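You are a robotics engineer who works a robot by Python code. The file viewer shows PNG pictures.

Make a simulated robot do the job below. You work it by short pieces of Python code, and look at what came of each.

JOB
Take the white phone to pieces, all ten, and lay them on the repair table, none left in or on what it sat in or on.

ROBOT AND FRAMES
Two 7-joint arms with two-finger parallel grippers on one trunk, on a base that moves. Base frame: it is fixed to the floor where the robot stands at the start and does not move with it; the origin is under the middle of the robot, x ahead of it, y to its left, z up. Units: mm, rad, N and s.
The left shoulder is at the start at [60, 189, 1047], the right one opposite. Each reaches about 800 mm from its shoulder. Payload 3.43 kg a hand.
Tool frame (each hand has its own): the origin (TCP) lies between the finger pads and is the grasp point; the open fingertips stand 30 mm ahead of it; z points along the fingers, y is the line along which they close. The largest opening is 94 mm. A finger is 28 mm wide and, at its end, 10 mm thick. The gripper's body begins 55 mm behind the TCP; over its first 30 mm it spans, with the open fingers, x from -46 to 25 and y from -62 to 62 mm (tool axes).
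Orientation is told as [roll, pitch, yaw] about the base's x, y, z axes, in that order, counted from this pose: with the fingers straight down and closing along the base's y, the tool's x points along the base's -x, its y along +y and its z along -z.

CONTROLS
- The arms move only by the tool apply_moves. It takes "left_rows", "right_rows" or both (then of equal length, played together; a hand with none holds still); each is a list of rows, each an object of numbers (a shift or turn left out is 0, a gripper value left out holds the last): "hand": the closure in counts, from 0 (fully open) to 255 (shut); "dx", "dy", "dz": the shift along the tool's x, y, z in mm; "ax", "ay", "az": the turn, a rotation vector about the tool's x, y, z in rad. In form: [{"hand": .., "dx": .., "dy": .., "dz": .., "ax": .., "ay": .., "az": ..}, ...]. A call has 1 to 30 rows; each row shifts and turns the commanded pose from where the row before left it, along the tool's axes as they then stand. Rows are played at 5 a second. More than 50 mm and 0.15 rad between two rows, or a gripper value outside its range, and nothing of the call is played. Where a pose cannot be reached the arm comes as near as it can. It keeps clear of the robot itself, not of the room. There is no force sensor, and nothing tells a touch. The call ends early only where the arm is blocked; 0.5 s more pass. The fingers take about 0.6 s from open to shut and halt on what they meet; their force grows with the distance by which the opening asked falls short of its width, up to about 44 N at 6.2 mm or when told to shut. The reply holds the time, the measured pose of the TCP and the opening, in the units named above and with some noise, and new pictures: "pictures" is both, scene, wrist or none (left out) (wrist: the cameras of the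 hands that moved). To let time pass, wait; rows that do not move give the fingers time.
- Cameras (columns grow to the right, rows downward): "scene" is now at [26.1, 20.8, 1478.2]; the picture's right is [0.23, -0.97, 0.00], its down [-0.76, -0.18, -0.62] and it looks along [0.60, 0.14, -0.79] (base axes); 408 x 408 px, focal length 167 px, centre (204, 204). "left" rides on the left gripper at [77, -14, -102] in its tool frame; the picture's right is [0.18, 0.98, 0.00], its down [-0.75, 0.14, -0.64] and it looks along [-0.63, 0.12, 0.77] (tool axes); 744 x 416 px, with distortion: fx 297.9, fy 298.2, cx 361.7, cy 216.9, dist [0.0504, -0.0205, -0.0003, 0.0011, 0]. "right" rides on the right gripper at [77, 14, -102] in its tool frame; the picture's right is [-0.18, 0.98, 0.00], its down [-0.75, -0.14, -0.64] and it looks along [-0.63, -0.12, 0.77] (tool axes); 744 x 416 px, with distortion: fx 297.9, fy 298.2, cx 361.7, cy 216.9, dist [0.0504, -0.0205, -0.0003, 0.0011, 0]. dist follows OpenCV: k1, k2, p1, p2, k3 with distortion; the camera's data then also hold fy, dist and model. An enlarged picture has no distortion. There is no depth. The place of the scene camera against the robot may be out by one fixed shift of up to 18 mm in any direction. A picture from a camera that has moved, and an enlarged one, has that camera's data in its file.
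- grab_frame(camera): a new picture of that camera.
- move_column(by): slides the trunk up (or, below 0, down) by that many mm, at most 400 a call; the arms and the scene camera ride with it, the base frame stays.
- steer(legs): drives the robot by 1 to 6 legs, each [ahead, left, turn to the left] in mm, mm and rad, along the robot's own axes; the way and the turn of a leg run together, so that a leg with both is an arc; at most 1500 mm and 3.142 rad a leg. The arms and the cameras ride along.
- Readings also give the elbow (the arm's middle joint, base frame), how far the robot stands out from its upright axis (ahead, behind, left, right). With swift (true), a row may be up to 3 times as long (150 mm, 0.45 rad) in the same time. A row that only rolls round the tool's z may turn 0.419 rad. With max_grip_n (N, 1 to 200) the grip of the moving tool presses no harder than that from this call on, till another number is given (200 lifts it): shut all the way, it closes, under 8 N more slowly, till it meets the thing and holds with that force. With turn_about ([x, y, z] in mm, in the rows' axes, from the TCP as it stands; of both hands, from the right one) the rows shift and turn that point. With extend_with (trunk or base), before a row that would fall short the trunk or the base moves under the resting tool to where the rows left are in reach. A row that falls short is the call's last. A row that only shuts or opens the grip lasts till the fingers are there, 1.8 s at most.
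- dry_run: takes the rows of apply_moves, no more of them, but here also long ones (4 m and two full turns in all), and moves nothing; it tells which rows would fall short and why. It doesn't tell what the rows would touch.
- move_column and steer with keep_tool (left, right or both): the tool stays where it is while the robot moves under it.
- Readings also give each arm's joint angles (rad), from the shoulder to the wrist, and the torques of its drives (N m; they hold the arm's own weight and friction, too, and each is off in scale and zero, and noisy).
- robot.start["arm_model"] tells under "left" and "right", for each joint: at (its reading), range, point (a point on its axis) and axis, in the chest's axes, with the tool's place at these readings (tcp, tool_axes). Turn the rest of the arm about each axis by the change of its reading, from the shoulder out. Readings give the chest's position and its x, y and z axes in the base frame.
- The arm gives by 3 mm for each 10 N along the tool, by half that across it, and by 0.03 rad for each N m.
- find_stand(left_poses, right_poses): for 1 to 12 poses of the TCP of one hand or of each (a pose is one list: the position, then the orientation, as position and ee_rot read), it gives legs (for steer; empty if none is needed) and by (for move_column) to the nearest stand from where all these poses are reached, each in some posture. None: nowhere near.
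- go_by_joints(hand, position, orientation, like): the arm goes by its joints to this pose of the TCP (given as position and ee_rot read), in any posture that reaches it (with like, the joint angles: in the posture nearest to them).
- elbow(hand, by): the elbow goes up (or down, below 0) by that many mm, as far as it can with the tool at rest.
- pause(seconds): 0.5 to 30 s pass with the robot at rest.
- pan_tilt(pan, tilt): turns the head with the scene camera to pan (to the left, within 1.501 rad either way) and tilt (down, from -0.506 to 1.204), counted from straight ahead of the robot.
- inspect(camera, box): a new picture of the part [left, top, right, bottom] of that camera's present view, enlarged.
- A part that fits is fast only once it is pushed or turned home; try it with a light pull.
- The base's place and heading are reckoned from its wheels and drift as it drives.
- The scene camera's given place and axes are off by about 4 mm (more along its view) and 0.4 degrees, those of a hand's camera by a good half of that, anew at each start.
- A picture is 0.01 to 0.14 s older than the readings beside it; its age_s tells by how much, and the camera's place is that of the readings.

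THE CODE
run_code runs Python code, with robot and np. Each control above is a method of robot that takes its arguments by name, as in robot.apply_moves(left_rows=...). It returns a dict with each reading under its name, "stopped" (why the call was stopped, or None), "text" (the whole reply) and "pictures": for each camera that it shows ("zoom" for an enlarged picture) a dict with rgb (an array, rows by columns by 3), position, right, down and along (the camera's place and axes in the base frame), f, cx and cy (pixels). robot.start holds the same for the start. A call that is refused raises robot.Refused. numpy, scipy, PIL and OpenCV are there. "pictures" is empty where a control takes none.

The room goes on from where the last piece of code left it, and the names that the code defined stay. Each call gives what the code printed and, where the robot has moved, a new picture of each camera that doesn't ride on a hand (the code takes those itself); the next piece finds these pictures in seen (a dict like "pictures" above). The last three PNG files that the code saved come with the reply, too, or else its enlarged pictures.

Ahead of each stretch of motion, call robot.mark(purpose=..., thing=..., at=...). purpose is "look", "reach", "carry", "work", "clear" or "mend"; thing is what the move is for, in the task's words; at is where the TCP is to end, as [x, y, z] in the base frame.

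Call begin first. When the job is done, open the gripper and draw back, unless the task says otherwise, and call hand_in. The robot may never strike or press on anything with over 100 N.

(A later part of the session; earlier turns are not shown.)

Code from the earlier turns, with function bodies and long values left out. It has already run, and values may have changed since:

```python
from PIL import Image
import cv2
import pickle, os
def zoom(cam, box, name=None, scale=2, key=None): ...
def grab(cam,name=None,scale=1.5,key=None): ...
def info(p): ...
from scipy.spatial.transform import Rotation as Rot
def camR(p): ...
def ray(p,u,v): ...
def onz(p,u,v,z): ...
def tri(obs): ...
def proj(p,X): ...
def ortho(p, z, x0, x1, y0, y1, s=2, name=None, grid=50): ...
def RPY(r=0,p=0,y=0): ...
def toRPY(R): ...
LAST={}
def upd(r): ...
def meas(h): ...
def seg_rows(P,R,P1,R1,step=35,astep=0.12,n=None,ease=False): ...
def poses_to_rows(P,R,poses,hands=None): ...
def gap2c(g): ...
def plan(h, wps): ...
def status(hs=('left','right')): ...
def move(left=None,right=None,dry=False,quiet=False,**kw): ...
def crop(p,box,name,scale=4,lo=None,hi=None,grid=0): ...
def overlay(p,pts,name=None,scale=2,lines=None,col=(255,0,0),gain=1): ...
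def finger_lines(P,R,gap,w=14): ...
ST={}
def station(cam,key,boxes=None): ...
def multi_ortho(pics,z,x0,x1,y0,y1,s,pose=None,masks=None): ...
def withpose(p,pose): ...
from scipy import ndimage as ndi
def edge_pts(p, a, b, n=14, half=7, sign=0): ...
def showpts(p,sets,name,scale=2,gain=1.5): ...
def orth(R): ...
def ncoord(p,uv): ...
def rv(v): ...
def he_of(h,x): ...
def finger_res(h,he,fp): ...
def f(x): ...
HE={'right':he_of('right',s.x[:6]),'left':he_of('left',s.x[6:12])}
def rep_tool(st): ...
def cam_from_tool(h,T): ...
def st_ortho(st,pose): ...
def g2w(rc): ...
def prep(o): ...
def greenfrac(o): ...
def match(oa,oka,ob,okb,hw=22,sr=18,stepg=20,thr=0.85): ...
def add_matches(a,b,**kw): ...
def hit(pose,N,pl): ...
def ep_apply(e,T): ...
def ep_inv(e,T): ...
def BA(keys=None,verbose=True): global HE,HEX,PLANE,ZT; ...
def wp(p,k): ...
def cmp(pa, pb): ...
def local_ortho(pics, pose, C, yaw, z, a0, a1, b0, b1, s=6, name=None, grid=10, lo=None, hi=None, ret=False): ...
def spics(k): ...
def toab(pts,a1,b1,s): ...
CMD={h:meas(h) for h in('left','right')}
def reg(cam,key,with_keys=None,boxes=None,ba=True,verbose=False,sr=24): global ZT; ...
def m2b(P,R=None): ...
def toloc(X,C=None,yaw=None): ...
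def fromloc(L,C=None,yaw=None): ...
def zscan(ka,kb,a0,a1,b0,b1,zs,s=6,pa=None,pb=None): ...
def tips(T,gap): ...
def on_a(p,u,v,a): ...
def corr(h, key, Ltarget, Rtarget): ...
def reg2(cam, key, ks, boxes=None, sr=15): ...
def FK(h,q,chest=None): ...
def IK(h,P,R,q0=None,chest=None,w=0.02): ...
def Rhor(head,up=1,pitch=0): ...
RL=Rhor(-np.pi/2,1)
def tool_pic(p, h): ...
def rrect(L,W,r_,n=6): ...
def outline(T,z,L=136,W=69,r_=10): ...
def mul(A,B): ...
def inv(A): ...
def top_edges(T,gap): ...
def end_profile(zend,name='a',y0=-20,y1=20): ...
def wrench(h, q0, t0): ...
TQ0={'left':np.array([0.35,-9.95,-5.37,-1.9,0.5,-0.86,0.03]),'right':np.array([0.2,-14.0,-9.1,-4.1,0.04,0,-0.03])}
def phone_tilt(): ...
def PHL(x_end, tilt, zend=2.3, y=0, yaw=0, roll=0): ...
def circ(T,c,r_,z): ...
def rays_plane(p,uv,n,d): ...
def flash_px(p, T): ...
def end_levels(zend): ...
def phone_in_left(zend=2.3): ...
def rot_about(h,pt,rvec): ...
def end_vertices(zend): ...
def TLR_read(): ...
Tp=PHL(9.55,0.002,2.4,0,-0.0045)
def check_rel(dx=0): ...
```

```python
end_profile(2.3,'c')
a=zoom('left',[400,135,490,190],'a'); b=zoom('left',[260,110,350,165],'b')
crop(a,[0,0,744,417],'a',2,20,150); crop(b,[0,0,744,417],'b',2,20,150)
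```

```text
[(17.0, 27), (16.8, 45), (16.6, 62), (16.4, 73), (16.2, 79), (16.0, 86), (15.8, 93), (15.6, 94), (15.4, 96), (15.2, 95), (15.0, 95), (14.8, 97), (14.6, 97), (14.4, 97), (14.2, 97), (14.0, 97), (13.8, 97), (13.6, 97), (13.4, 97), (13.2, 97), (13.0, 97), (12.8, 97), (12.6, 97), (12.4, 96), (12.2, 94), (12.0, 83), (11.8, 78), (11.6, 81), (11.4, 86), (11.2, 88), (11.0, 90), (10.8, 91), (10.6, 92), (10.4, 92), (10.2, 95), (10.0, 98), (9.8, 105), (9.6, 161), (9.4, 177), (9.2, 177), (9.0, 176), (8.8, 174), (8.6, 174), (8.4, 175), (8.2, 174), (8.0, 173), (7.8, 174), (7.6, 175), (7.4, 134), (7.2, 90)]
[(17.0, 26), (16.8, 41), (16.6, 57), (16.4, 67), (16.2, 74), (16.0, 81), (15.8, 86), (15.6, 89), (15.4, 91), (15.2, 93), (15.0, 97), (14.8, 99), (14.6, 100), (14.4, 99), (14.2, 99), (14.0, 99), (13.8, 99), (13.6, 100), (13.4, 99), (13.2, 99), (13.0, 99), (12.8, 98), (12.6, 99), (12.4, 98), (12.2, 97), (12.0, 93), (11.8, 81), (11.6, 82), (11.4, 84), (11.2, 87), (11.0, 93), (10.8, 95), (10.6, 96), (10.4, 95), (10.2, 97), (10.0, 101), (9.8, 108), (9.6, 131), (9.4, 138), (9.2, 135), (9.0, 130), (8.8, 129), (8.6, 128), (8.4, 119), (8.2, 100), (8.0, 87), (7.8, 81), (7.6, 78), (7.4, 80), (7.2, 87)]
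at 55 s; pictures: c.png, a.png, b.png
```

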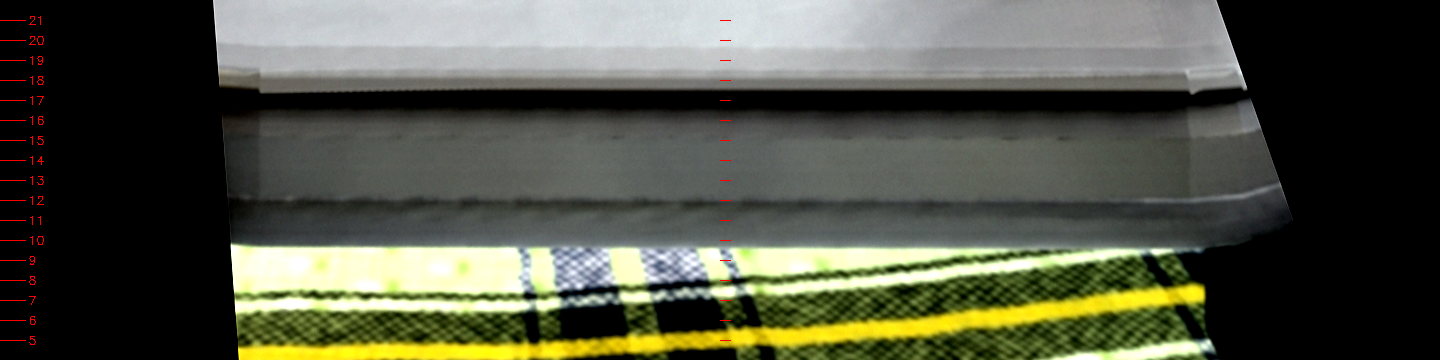

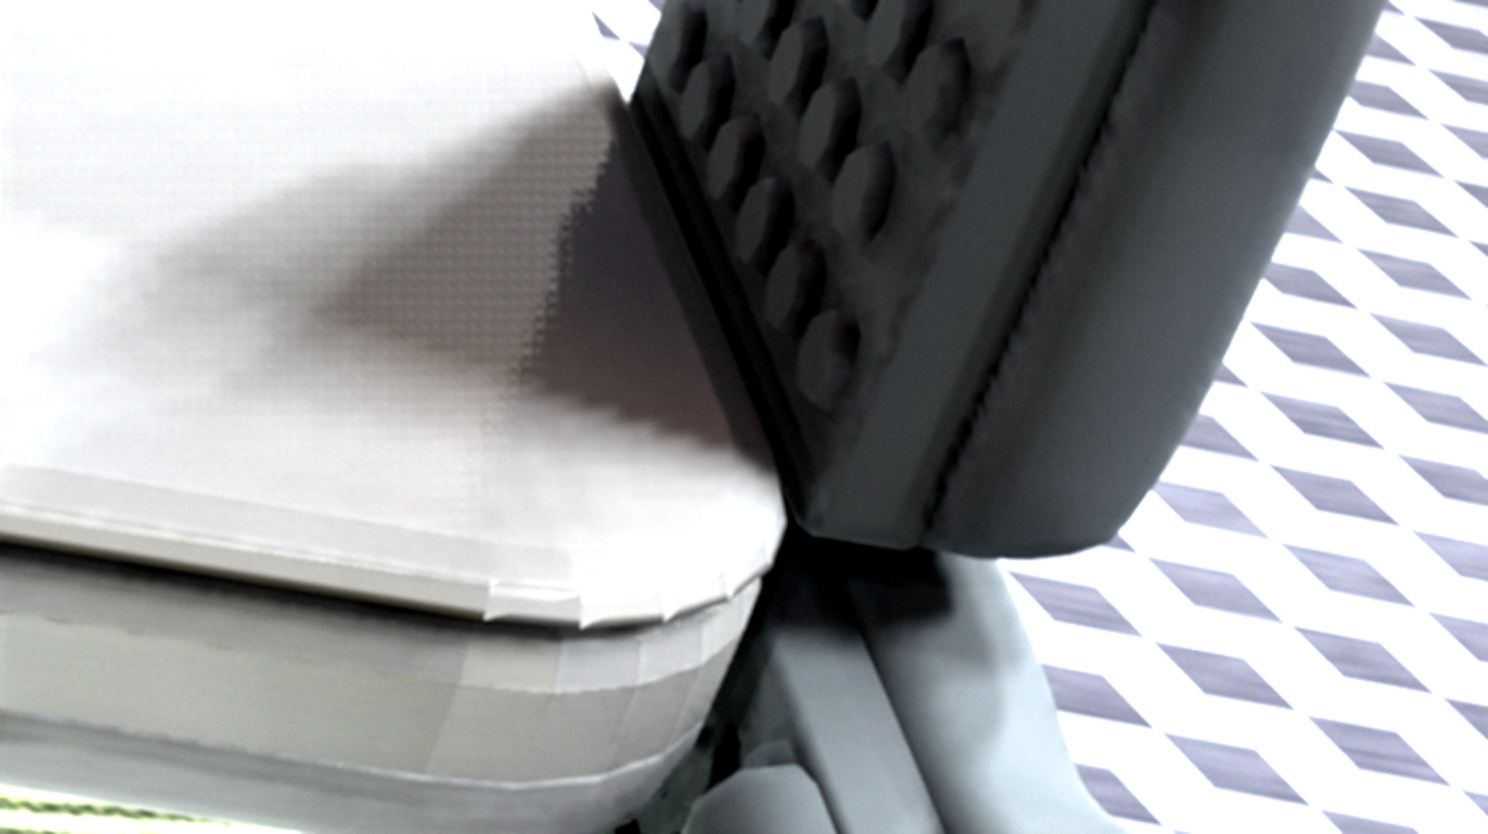

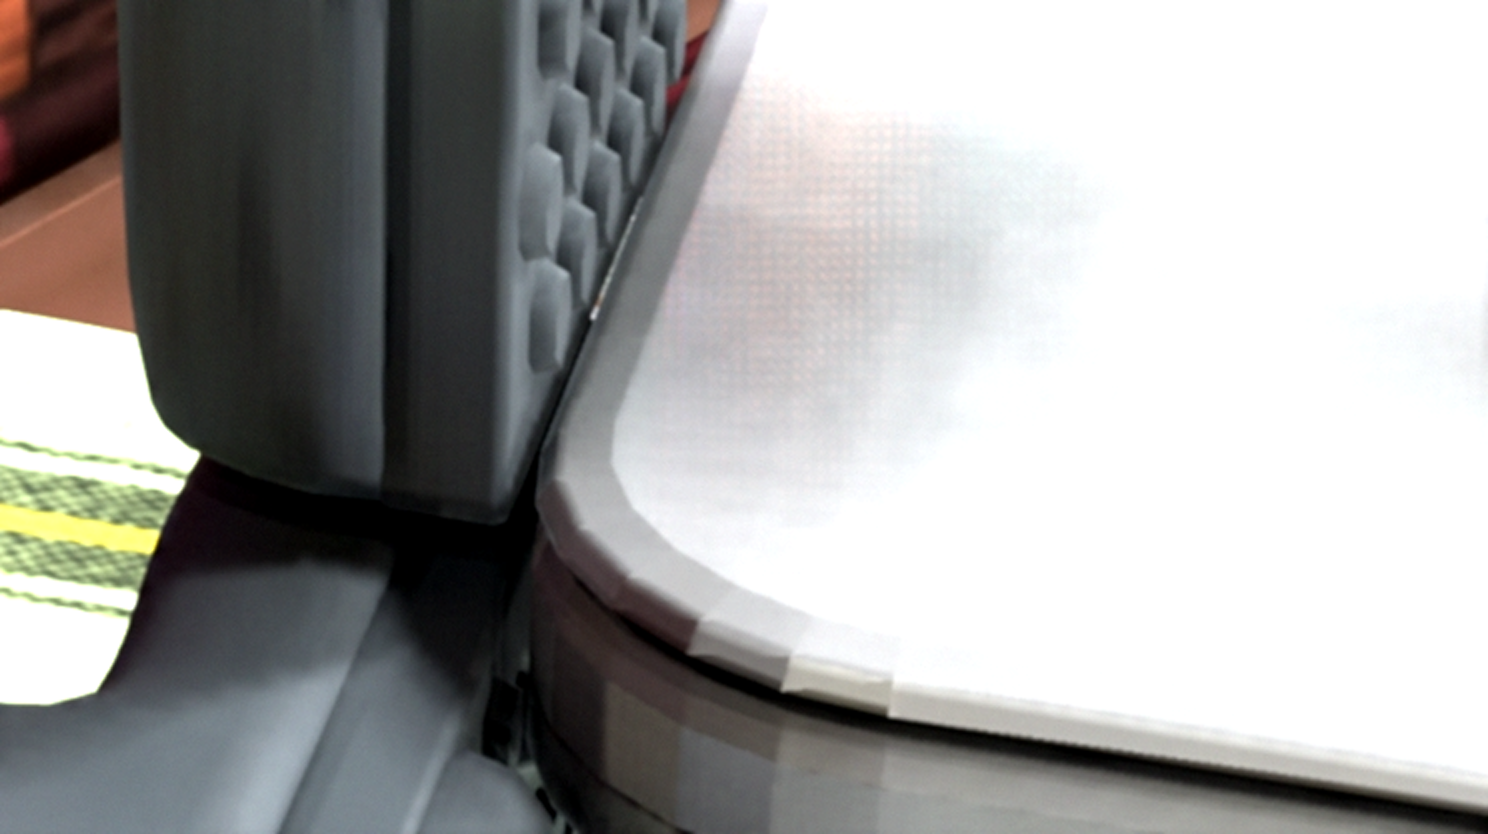

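```python
import glob
fs=sorted(glob.glob('*_zoom.png'),key=lambda s_:int(s_.split('_')[0])); print(len(fs),fs[-5:]); 
im=Image.open(fs[-1]); print(im.info)
ref=tool_pic(zoom('left',[310,140,434,210]),'left'); print(ref['f'],ref['cx'],ref['cy'])
```

```text
0 []
Traceback (most recent call last):
  File "code58", line 4, in <module>
    im=Image.open(fs[-1]); print(im.info)
                  ~~^^^^
IndexError: list index out of range
at 55 s; pictures: none, as the robot has not moved
```

```python
print(os.getcwd(), os.listdir('.')[:20])
```

```text
/workdir/runs/start0 ['now.json', '.link', '.new', 'a.png', '.mark', 'c.png', '.shown', 'z.png', 'printed.txt', 'left.png', 'pics', 'b.png', 'right.png']
at 55 s; pictures: none, as the robot has not moved
```

```python
fs=sorted(glob.glob('pics/*_zoom.png'),key=lambda s_:int(os.path.basename(s_).split('_')[0])); print(len(fs),fs[-3:]); 
print(Image.open(fs[-1]).info)
ref=tool_pic(zoom('left',[310,140,434,210]),'left'); print(ref['f'],ref['cx'],ref['cy'])
```

```text
150 ['pics/253_zoom.png', 'pics/254_zoom.png', 'pics/255_zoom.png']
{}
1781.8 311.1 457.9
at 55 s; pictures: 256_zoom.png
```

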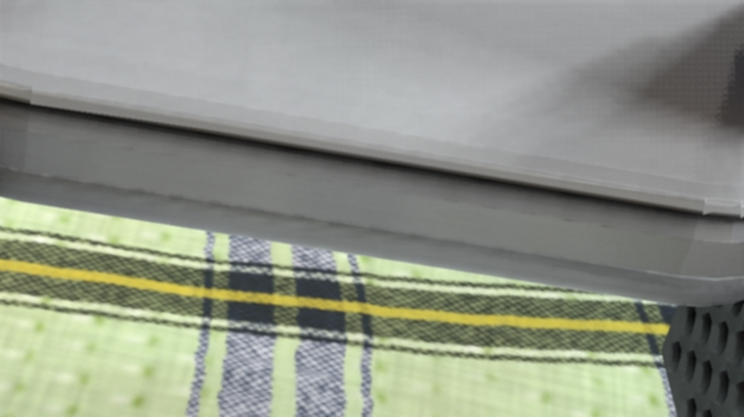

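```python
fs=sorted(glob.glob('pics/*_zoom.png'),key=lambda s_:int(os.path.basename(s_).split('_')[0]))
r0_=ref['rgb'][:200].astype(float).mean(2); rows=[]
for fn in fs[-45:]:
    a=np.array(Image.open(fn).convert('RGB'))
    if a.shape!=ref['rgb'].shape: continue
    c=np.corrcoef(a[:200].astype(float).mean(2).ravel(),r0_.ravel())[0,1]
    if c>0.75:
        xs=np.arange(21,8,-0.02); X,Y=np.meshgrid(xs,np.arange(-15,20,0.1),indexing='ij'); uv=proj(ref,np.stack([X,Y,np.full_like(X,2.3)],-1)).astype(np.float32)
        im=cv2.remap(a,uv[...,0]-.5,uv[...,1]-.5,cv2.INTER_CUBIC).astype(float); pr=im.mean((1,2)); g=np.gradient(ndi.gaussian_filter1d(pr,2))
        col=ndi.gaussian_filter1d((im[...,2]-im[...,1]).mean(1),4)
        def ext(v,lo,hi): m=(xs>lo)&(xs<hi); return round(float(xs[m][np.argmin(v[m])]),2)
        print(fn,round(c,2),'rim',ext(g,16,18.2),'darkest',ext(pr,16,18),'band/frame',ext(np.gradient(col),14.3,15.8),'frame/display',ext(g,11,13))
        rows.append(np.clip((im[::1,::3]-20)*2,0,255))
Image.fromarray(np.hstack(rows).astype(np.uint8)).save('a.png')
```

```text
pics/220_zoom.png 0.97 rim 17.44 darkest 17.08 band/frame 15.18 frame/display 11.94
pics/239_zoom.png 0.99 rim 17.44 darkest 17.1 band/frame 15.16 frame/display 11.96
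pics/253_zoom.png 1.0 rim 17.5 darkest 17.16 band/frame 15.16 frame/display 11.98
pics/256_zoom.png 1.0 rim 17.5 darkest 17.16 band/frame 15.18 frame/display 11.96
at 55 s; pictures: a.png
```

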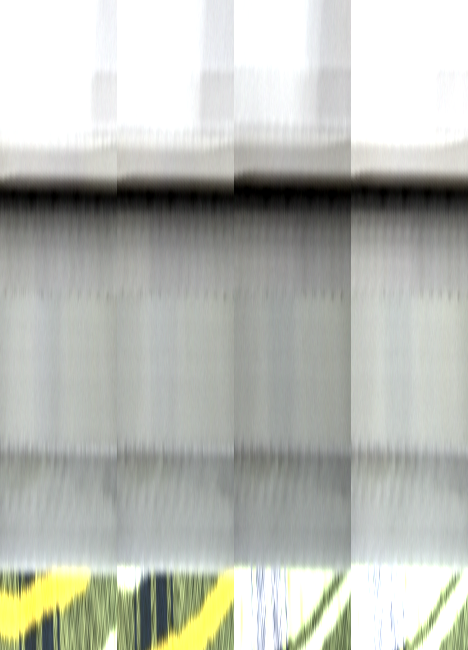

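```python
def levels():
    a=tool_pic(zoom('left',[310,140,434,210]),'left')
    xs=np.arange(24,8,-0.02); X,Y=np.meshgrid(xs,np.arange(-15,20,0.1),indexing='ij'); uv=proj(a,np.stack([X,Y,np.full_like(X,2.3)],-1)).astype(np.float32)
    im=cv2.remap(a['rgb'],uv[...,0]-.5,uv[...,1]-.5,cv2.INTER_CUBIC).astype(float); pr=im.mean((1,2)); g=np.gradient(ndi.gaussian_filter1d(pr,2))
    col=ndi.gaussian_filter1d((im[...,2]-im[...,1]).mean(1),4)
    def ext(v,lo,hi): m=(xs>lo)&(xs<hi); return round(float(xs[m][np.argmin(v[m])]),2)
    print('rim',ext(g,16,22),'band/frame',ext(np.gradient(col),14.3,15.8),'frame/display',ext(g,11,13))
r=move(right=[dict(d=[0,0,2.5],n=4)]); status()
print({h:wrench(h,None,TQ0[h]) for h in TQ0}); levels()
zoom('left',[225,60,505,247],'a'); zoom('right',[260,95,460,207],'b');
```

```text
right pos [680.1 192.4 885.1] rpy [-0.005, -0.001, -1.568] gap 12.5 err [-1.2   0.4   0.71] rerr [-0.001, 0.005, 0.003] tq [-0.41, -13.76, -9.35, -4.41, -0.09, 0.05, 0.03]
clock 57.2
left pos [680.8 214.7 819.9] rpy [1.0, 1.569, 2.572] gap 68.3 err [ 0.8 -0.3 -0.1] rerr [0.001, 0.002, 0.001] tq [0.6, -10.44, -5.58, -2.12, 0.7, -1.09, 0.02]
right pos [680.1 192.4 885.1] rpy [-0.005, -0.001, -1.568] gap 12.5 err [-1.2   0.4   0.71] rerr [-0.001, 0.005, 0.003] tq [-0.41, -13.76, -9.35, -4.41, -0.09, 0.05, 0.03]
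{'left': array([ 0.29,  0.4 ,  1.07, -0.06, -0.01,  0.06]), 'right': array([ 0.55,  1.86,  0.09, -0.58,  0.03, -0.05])}
rim 17.44 band/frame 15.18 frame/display 11.96
at 57 s; pictures: scene, a.png, b.png
```

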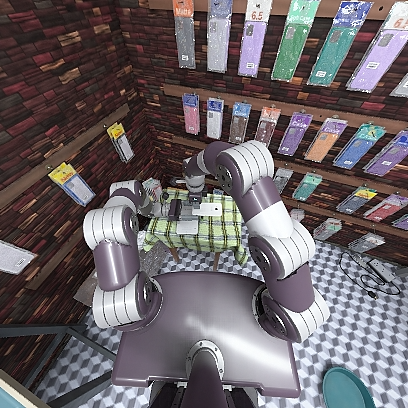

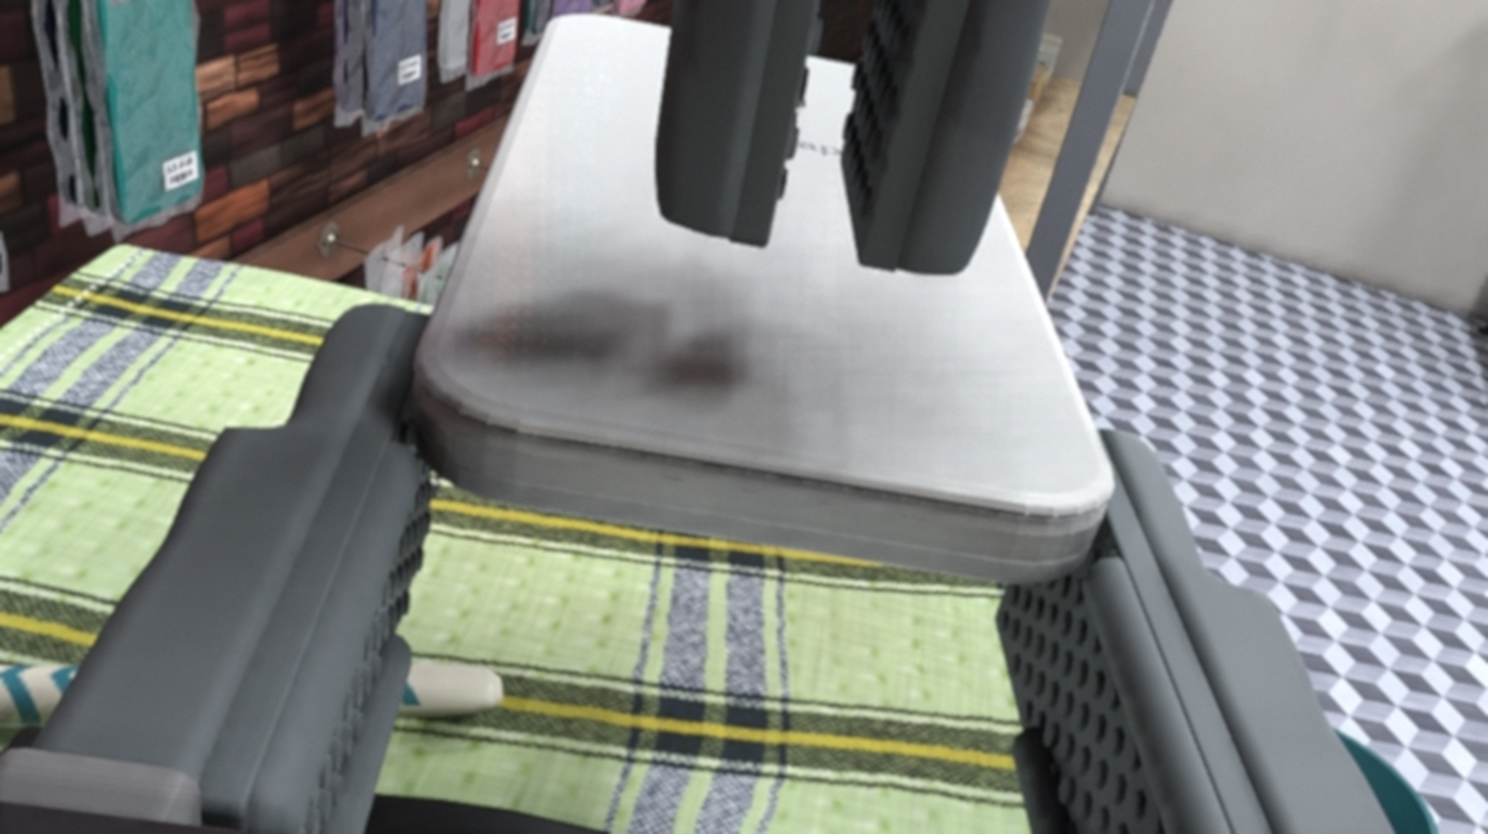

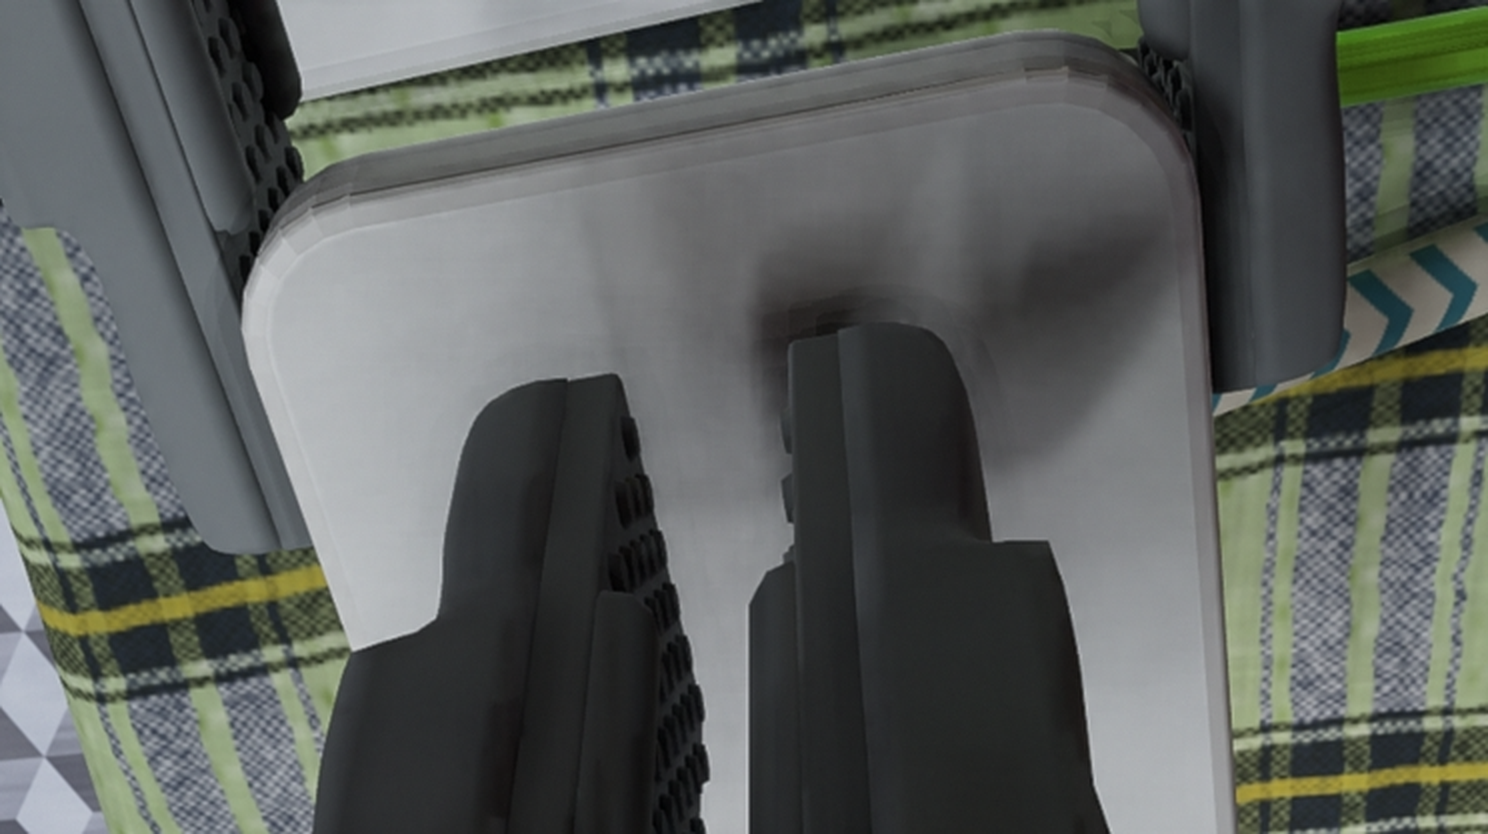

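```python
robot.mark(purpose="look", thing="white phone's back cover", at=[655,-25,850])
r=move(right=[dict(p=[672,90,905],R=RPY(0,0,-0.6),gap=76,step=30,astep=0.14),dict(p=[655,-25,855],R=RPY(0,0,0.55),step=30,astep=0.14)])
p=grab('right','a')
```

```text
right pos [655.6 -26.7 854.3] rpy [0.003, 0.0, 0.557] gap 75.5 err [ 0.6 -1.7 -0.7] rerr [0.003, 0.002, 0.007] tq [-0.57, -11.62, -7.74, -2.87, -0.1, 0.02, 0.02]
clock 60.9
at 61 s; pictures: scene, a.png
```

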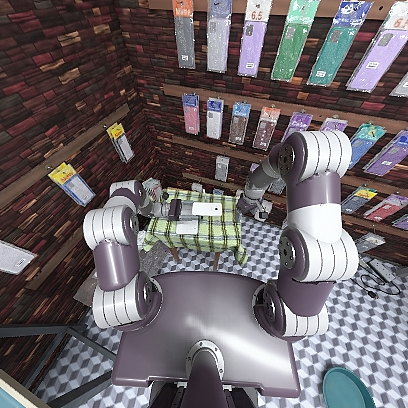

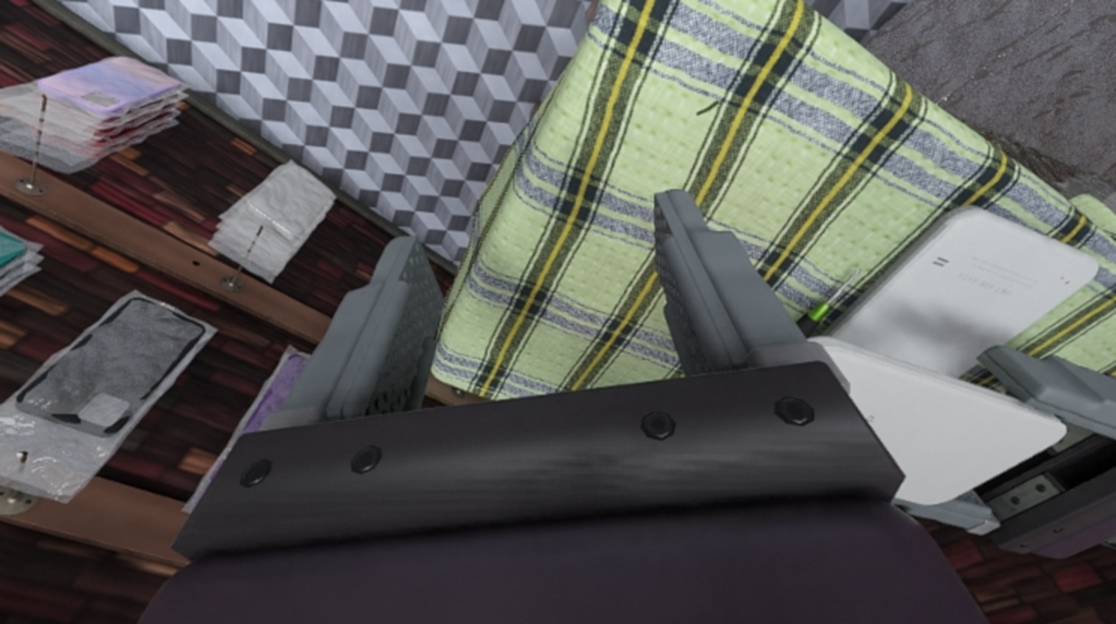

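```python
a=zoom('right',[520,200,720,310],'a'); crop(a,[0,0,744,417],'a',2,20,190)
TL=meas('left'); TPH=mul(TL,Tp)
def pred(h,P,R,pts):
    pose=cam_from_tool(h,(np.array(P,float),R)); return proj(withpose(ST['r1' if h=='right' else 'l1']['frame'],pose),np.array(pts)),pose[0]
ends=np.array([[68,34,7],[68,-34,7],[0,-34,7]])@TPH[1].T+TPH[0]
for P,R in[([665,15,880],RPY(0,-0.3,1.2)),([670,20,875],RPY(0,-0.35,1.3)),([672,25,880],RPY(0,-0.2,1.3))]:
    print(pred('right',P,R,ends), IK('right',np.array(P),R))
```

```text
(array([[343.64, 217.4 ],
       [433.93, 182.71],
       [463.27, 228.18]]), array([613.74, -75.24, 954.17])) (array([-0.04,  0.32,  0.41,  1.88,  0.61,  0.49, -1.7 ]), 0.0005123947099367507)
(array([[334.86, 212.07],
       [432.23, 182.14],
       [452.8 , 227.52]]), array([627.04, -78.35, 943.95])) (array([-0.02,  0.37,  0.38,  1.86,  0.71,  0.53, -1.9 ]), 0.00031552132856954687)
(array([[335.99, 217.73],
       [433.68, 184.82],
       [456.9 , 240.5 ]]), array([632.12, -62.27, 964.05])) (array([-0.11,  0.43,  0.26,  1.88,  0.37,  0.53, -1.51]), 0.00041399011728665834)
at 61 s; pictures: a.png
```

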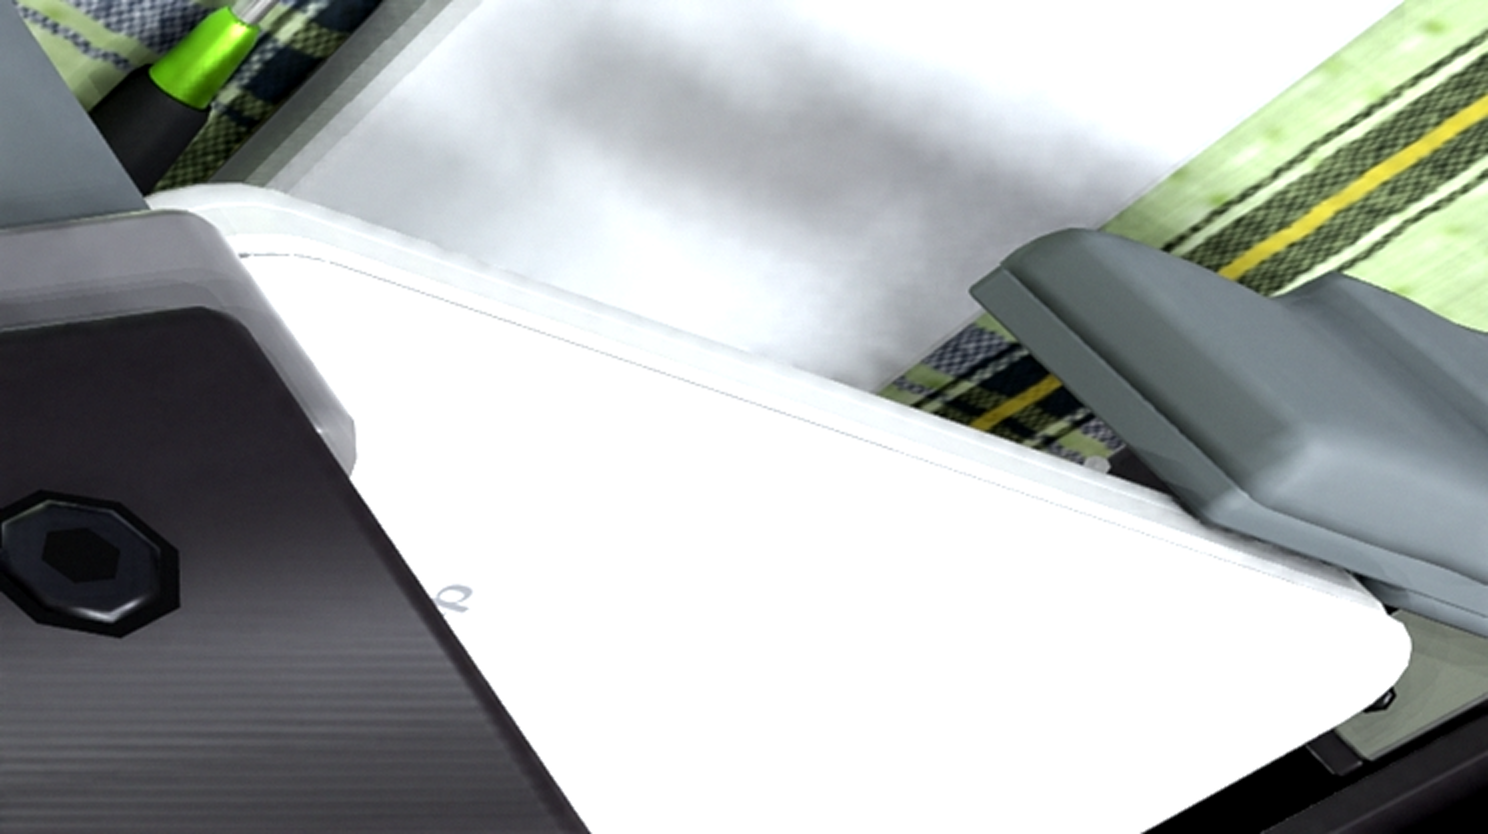

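```python
robot.mark(purpose="look", thing="white phone's back cover", at=[684,25,872])
r=move(right=[dict(p=[684,25,872],R=RPY(0,-0.35,1.5),astep=0.14)])
p=grab('right','b')
a=zoom('right',[300,150,450,234]); crop(a,[0,0,744,417],'a',2,20,230)
```

```text
right pos [681.6  23.3 871.9] rpy [0.004, -0.35, 1.505] gap 75.5 err [-2.4 -1.7 -0.1] rerr [0.0, 0.004, 0.006] tq [0.31, -11.36, -8.38, -3.66, 0.27, 0.21, -0.02]
clock 62.9
at 63 s; pictures: scene, b.png, a.png
```

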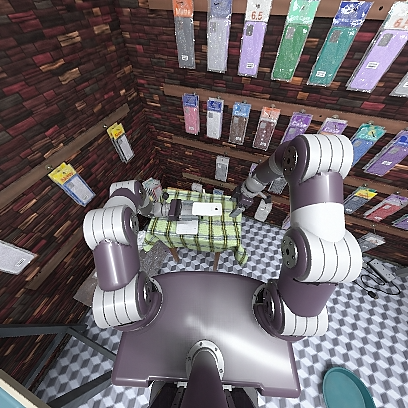

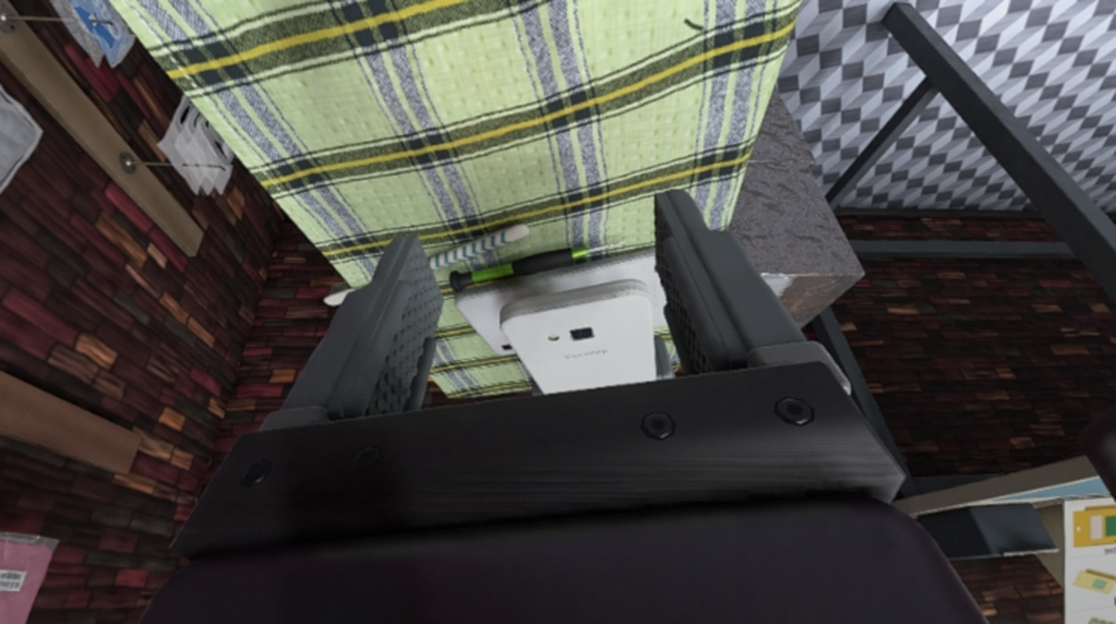

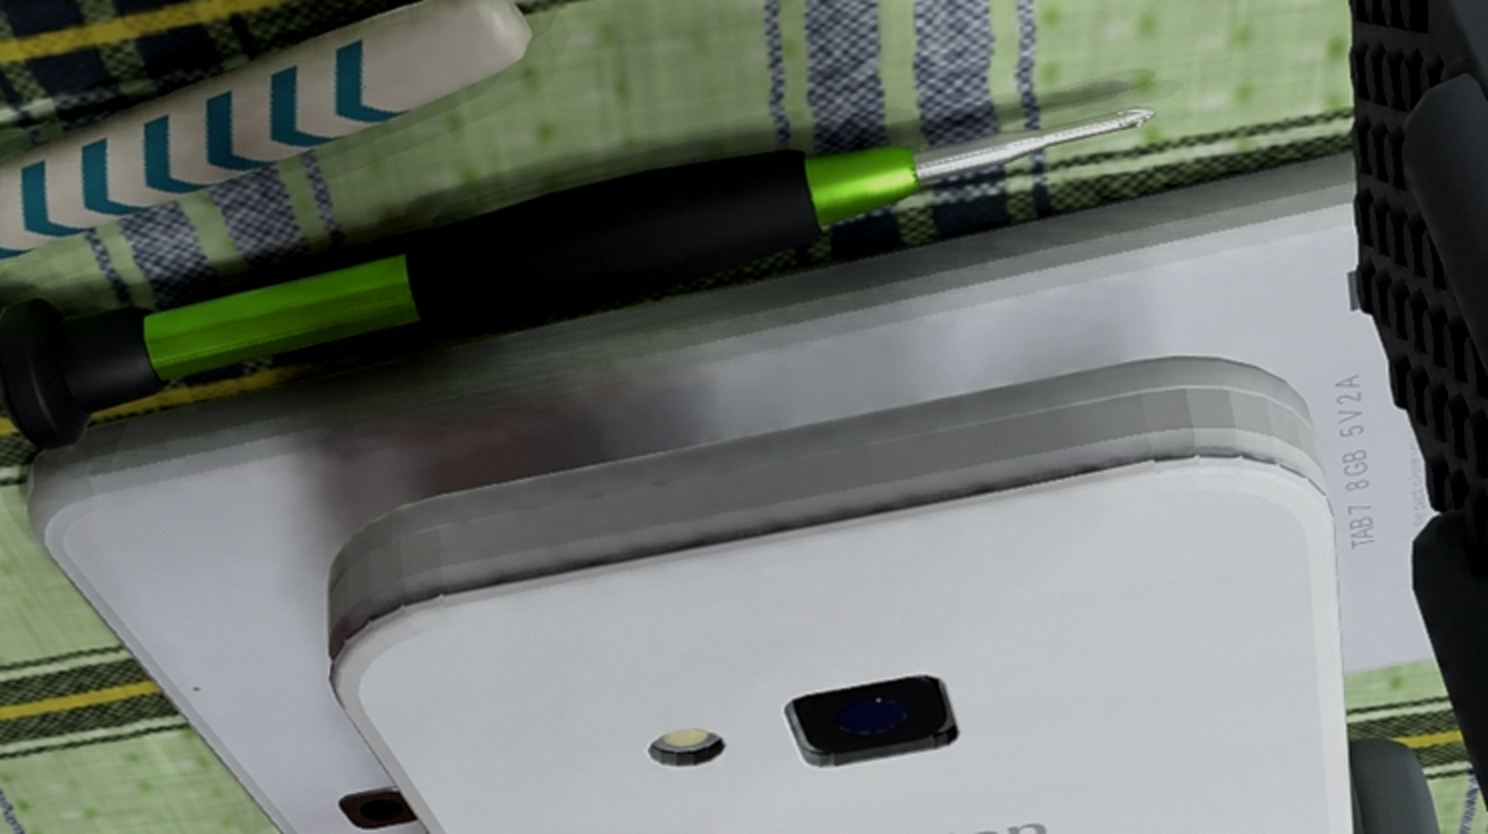

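```python
Rv=RPY(0,-0.93,1.57); zc=(TPH[0]+TPH[1]@np.array([68,0,7.3]))
cam=zc+np.array([0,-168,0]); P=cam-Rv@HE['right'][0]; print(P,zc,IK('right',P,Rv),P+Rv@np.array([0,0,30]),P+Rv@np.array([25,0,-55]))
print(pred('right',P,Rv,ends))
robot.mark(purpose="look", thing="white phone's back cover", at=P.tolist())
r=move(right=[dict(p=P,R=Rv,astep=0.13)])
p=grab('right','b')
```

```text
[694.22  33.92 837.53] [679.04  75.26 836.97] (array([ 0.16,  1.02, -0.22,  2.  ,  1.2 ,  0.95, -2.76]), 15.25873005773446) [694.24  57.97 819.6 ] [694.17 -25.12 850.37]
(array([[335.47, 205.65],
       [457.29, 187.62],
       [438.42, 190.7 ]]), array([679.04, -92.74, 836.97]))
right pos [691.6  31.5 842.1] rpy [0.0, -0.833, 1.558] gap 75.5 err [-2.62 -2.42  4.57] rerr [-0.097, 0.001, -0.012] tq [-0.08, -13.41, -7.82, -2.29, 0.37, 0.68, 0.05]
clock 64.4
at 64 s; pictures: scene, b.png
```

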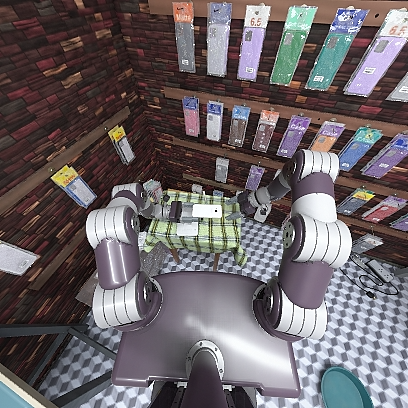

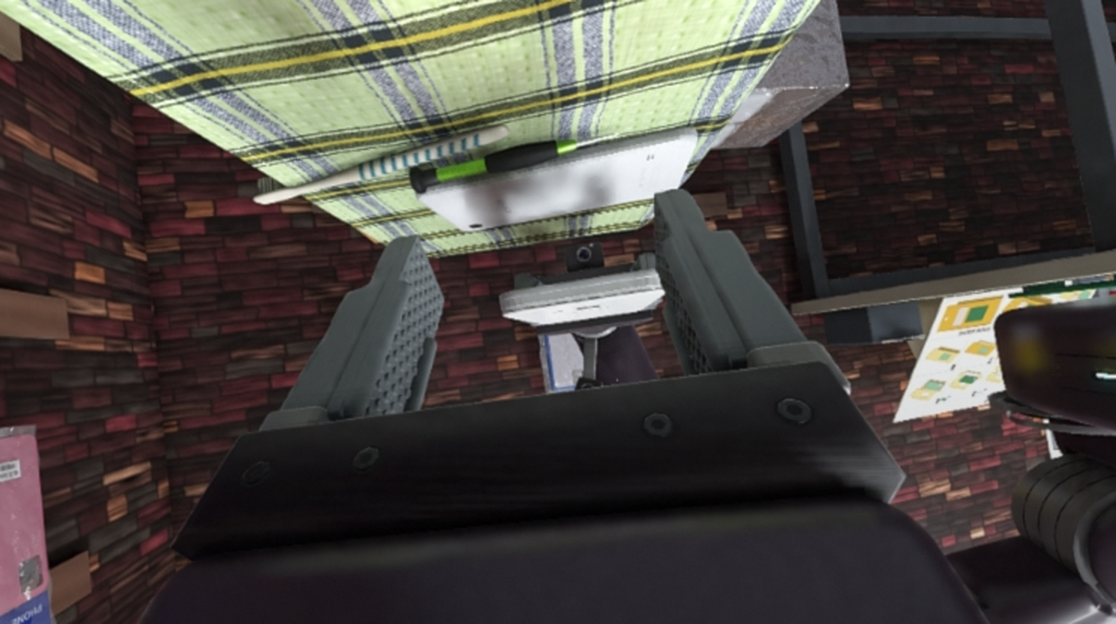

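```python
print(r['text'])
a=zoom('right',[325,165,449,235],key='r_level'); 
crop(a,[0,0,744,417],'a',2,20,220)
crop(a,[30,130,230,300],'b',6,20,220)
crop(a,[500,60,720,220],'c',6,20,220)
print(info(a))
```

```text
clock: 64.4
left_position: [679.7, 213.8, 820.4]
left_ee_rot: [0.631, 1.568, 2.203]
left_finger_gap: 68.3
left_joint angles: [0.25, 1.028, 0.799, 1.005, -1.803, -1.641, -2.843]
left_joint torques: [0.91, -10.74, -5.11, -1.72, 0.57, -1.1, 0.06]
left_elbow: [563.9, 390.9, 1070.8]
right_position: [691.6, 31.5, 842.1]
right_ee_rot: [0.0, -0.833, 1.558]
right_finger_gap: 75.5
right_joint angles: [0.162, 0.719, 0.414, 1.607, 1.105, 0.958, -2.651]
right_joint torques: [-0.08, -13.41, -7.82, -2.29, 0.37, 0.68, 0.05]
right_elbow: [552.2, -100.0, 1218.2]
right hand out of reach, approached as far as the arm can: row 5 (row 5: joint 6 at its end (1 is at the shoulder); short by 6.0 mm and 0.087 rad)
right joints allow a turn about the tool's z of: [5.585, -0.349]
trunk travel left (down, up): [-619.0, 371.0]
robot x, y, heading: [234.9, 132.6, -0.004]
stands out: [512.0, 258.0, 324.0, 312.0]
chest position: [235.4, 134.9, 1061.0]
chest axes: [[1.0, -0.005, -0.0023], [0.005, 1.0, -0.0002], [0.0023, 0.0002, 1.0]]
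head pan, tilt: [0.049, 0.949]
({'position': [673.4, -96.8, 852.8], 'right': [-0.9813, 0.1349, 0.1366], 'down': [0.1419, 0.0294, 0.9895], 'along': [0.1294, 0.9904, -0.0481], 'f': 1777.6, 'cx': 222.4, 'cy': 308.8, 'age_s': 0.048}, (417, 744, 3))
at 64 s; pictures: a.png, b.png, c.png
```

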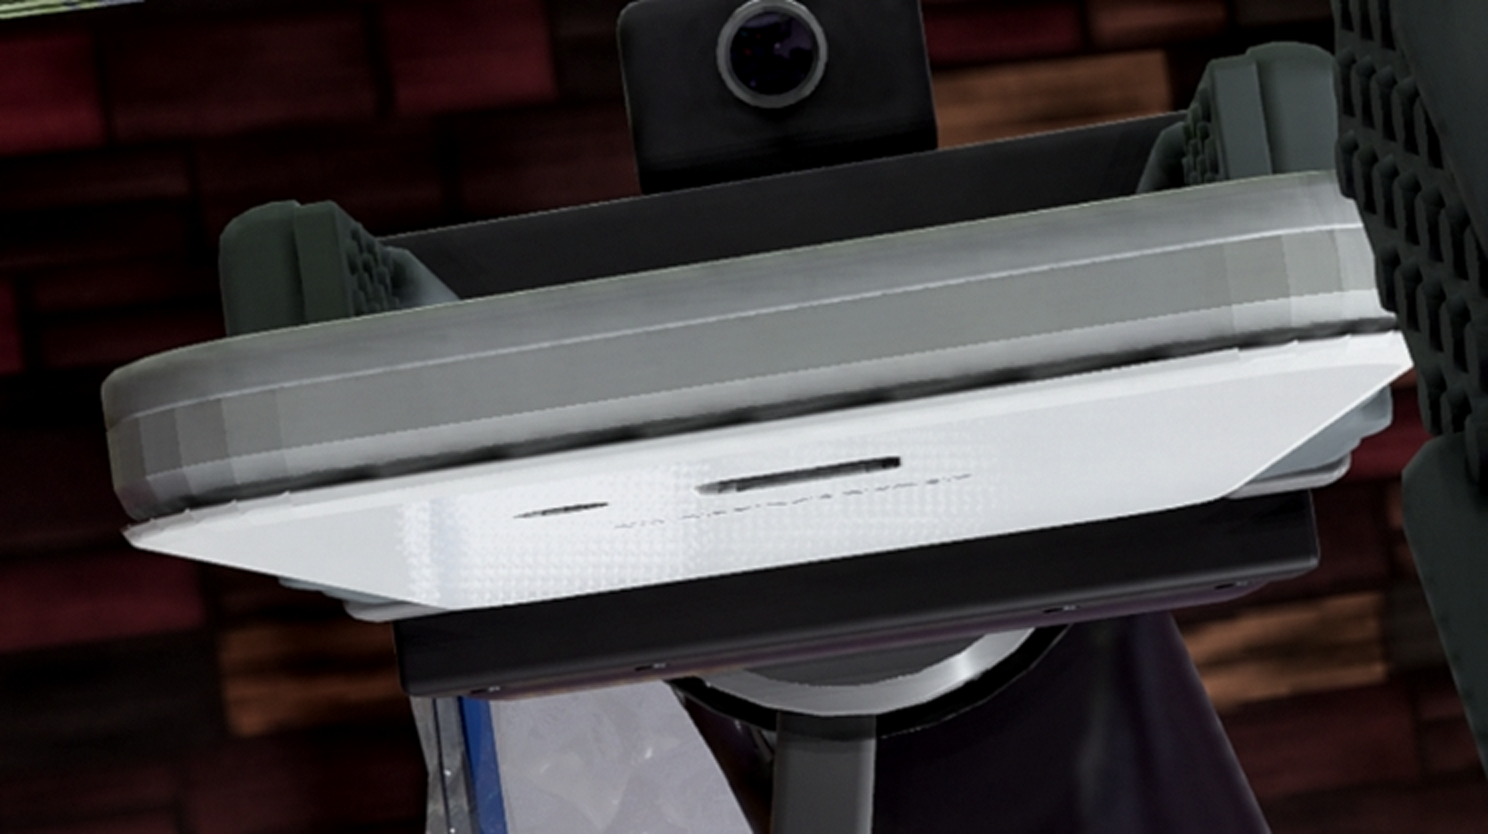

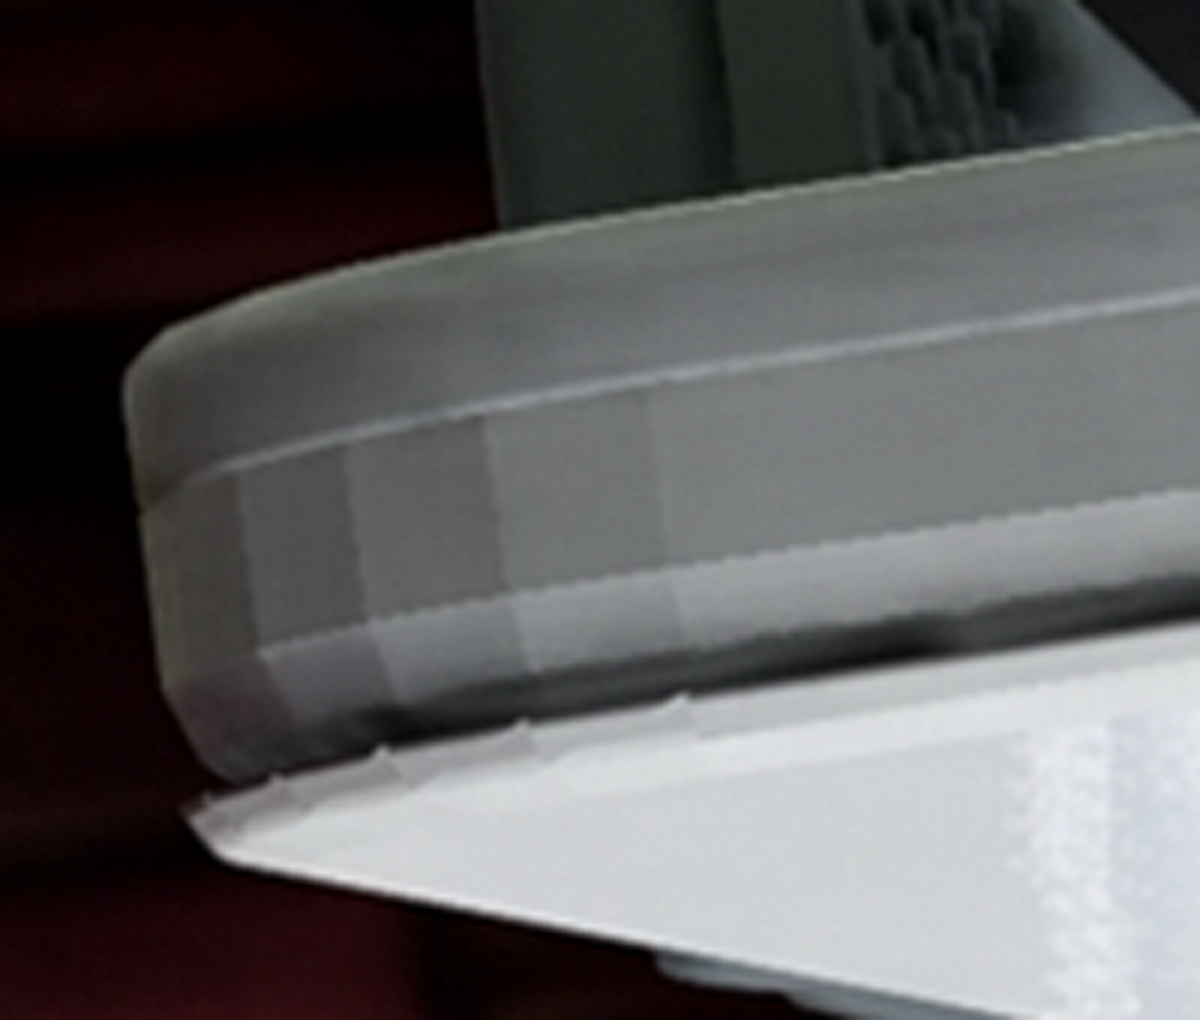

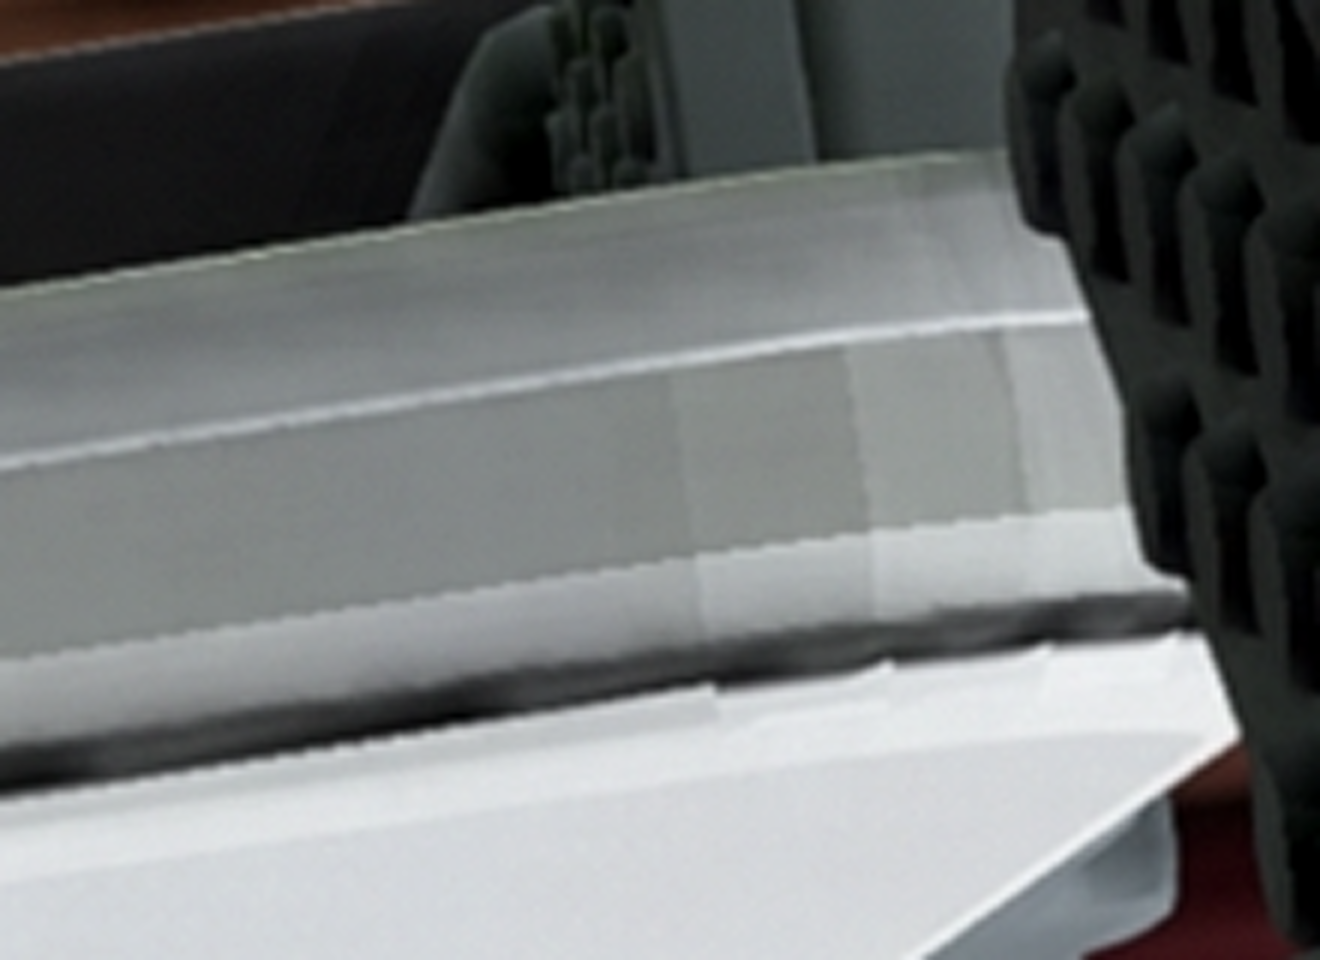

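```python
robot.mark(purpose="reach", thing="white phone's back cover", at=[680,191,866])
RR2=RPY(0,0,np.pi/2)
old=CMD['right']; CMD['right']=meas('right')
r=move(right=[dict(p=[684,50,895],R=RPY(0,-0.35,np.pi/2),astep=0.13)])
```

```text
right pos [684.   50.5 895. ] rpy [0.002, -0.349, 1.569] gap 75.5 err [0.  0.5 0. ] rerr [-0.001, 0.002, -0.001] tq [-0.45, -11.94, -8.49, -3.68, 0.15, 0.2, 0.02]
clock 65.6
at 66 s; pictures: scene
```

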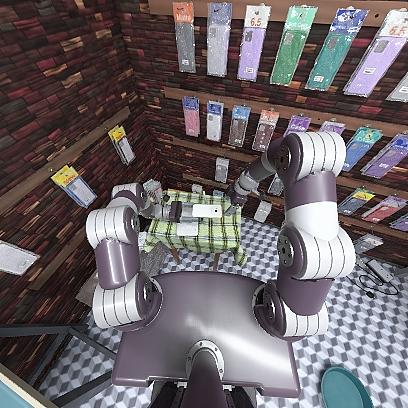

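```python
r=move(right=[dict(p=[680.5,170,882],R=RR2,step=35,astep=0.13),dict(p=[680.5,192,873],n=1),dict(p=[680.5,193.5,867],n=1)])
def check_rel(d=(0,0,0),box=[260,120,470,240]):
    pa=tool_pic(zoom('left',[225,90,505,247]),'left'); pb=tool_pic(zoom('right',box),'right')
    T0=TLR_read(); T0=(T0[0]+np.array(d),T0[1]); print(T0[0],Rot.from_matrix(T0[1]@(RL.T@RR2).T).as_rotvec().round(4).tolist())
    overlay(pa,None,'a',2,finger_lines(*T0,LAST['right_finger_gap']+0.6,13.6),gain=1.8)
    Tpr=mul(inv(T0),Tp)
    overlay(pb,None,'b',2,[outline(Tpr,9.3,132,65,8),outline(Tpr,7.85,136.2,69,10)],gain=1.3); return pa,pb,T0
pa,pb,T0=check_rel((-0.5,0,0))
```

```text
right pos [679.  194.4 867. ] rpy [0.007, 0.002, 1.573] gap 75.5 err [-1.5  0.9  0. ] rerr [-0.002, 0.007, 0.002] tq [-0.35, -14.68, -8.9, -3.86, 0.03, 0.01, -0.04]
clock 67.1
[46.62  2.13 20.04] [-0.0008, 0.0027, -0.0055]
at 67 s; pictures: scene, a.png, b.png
```

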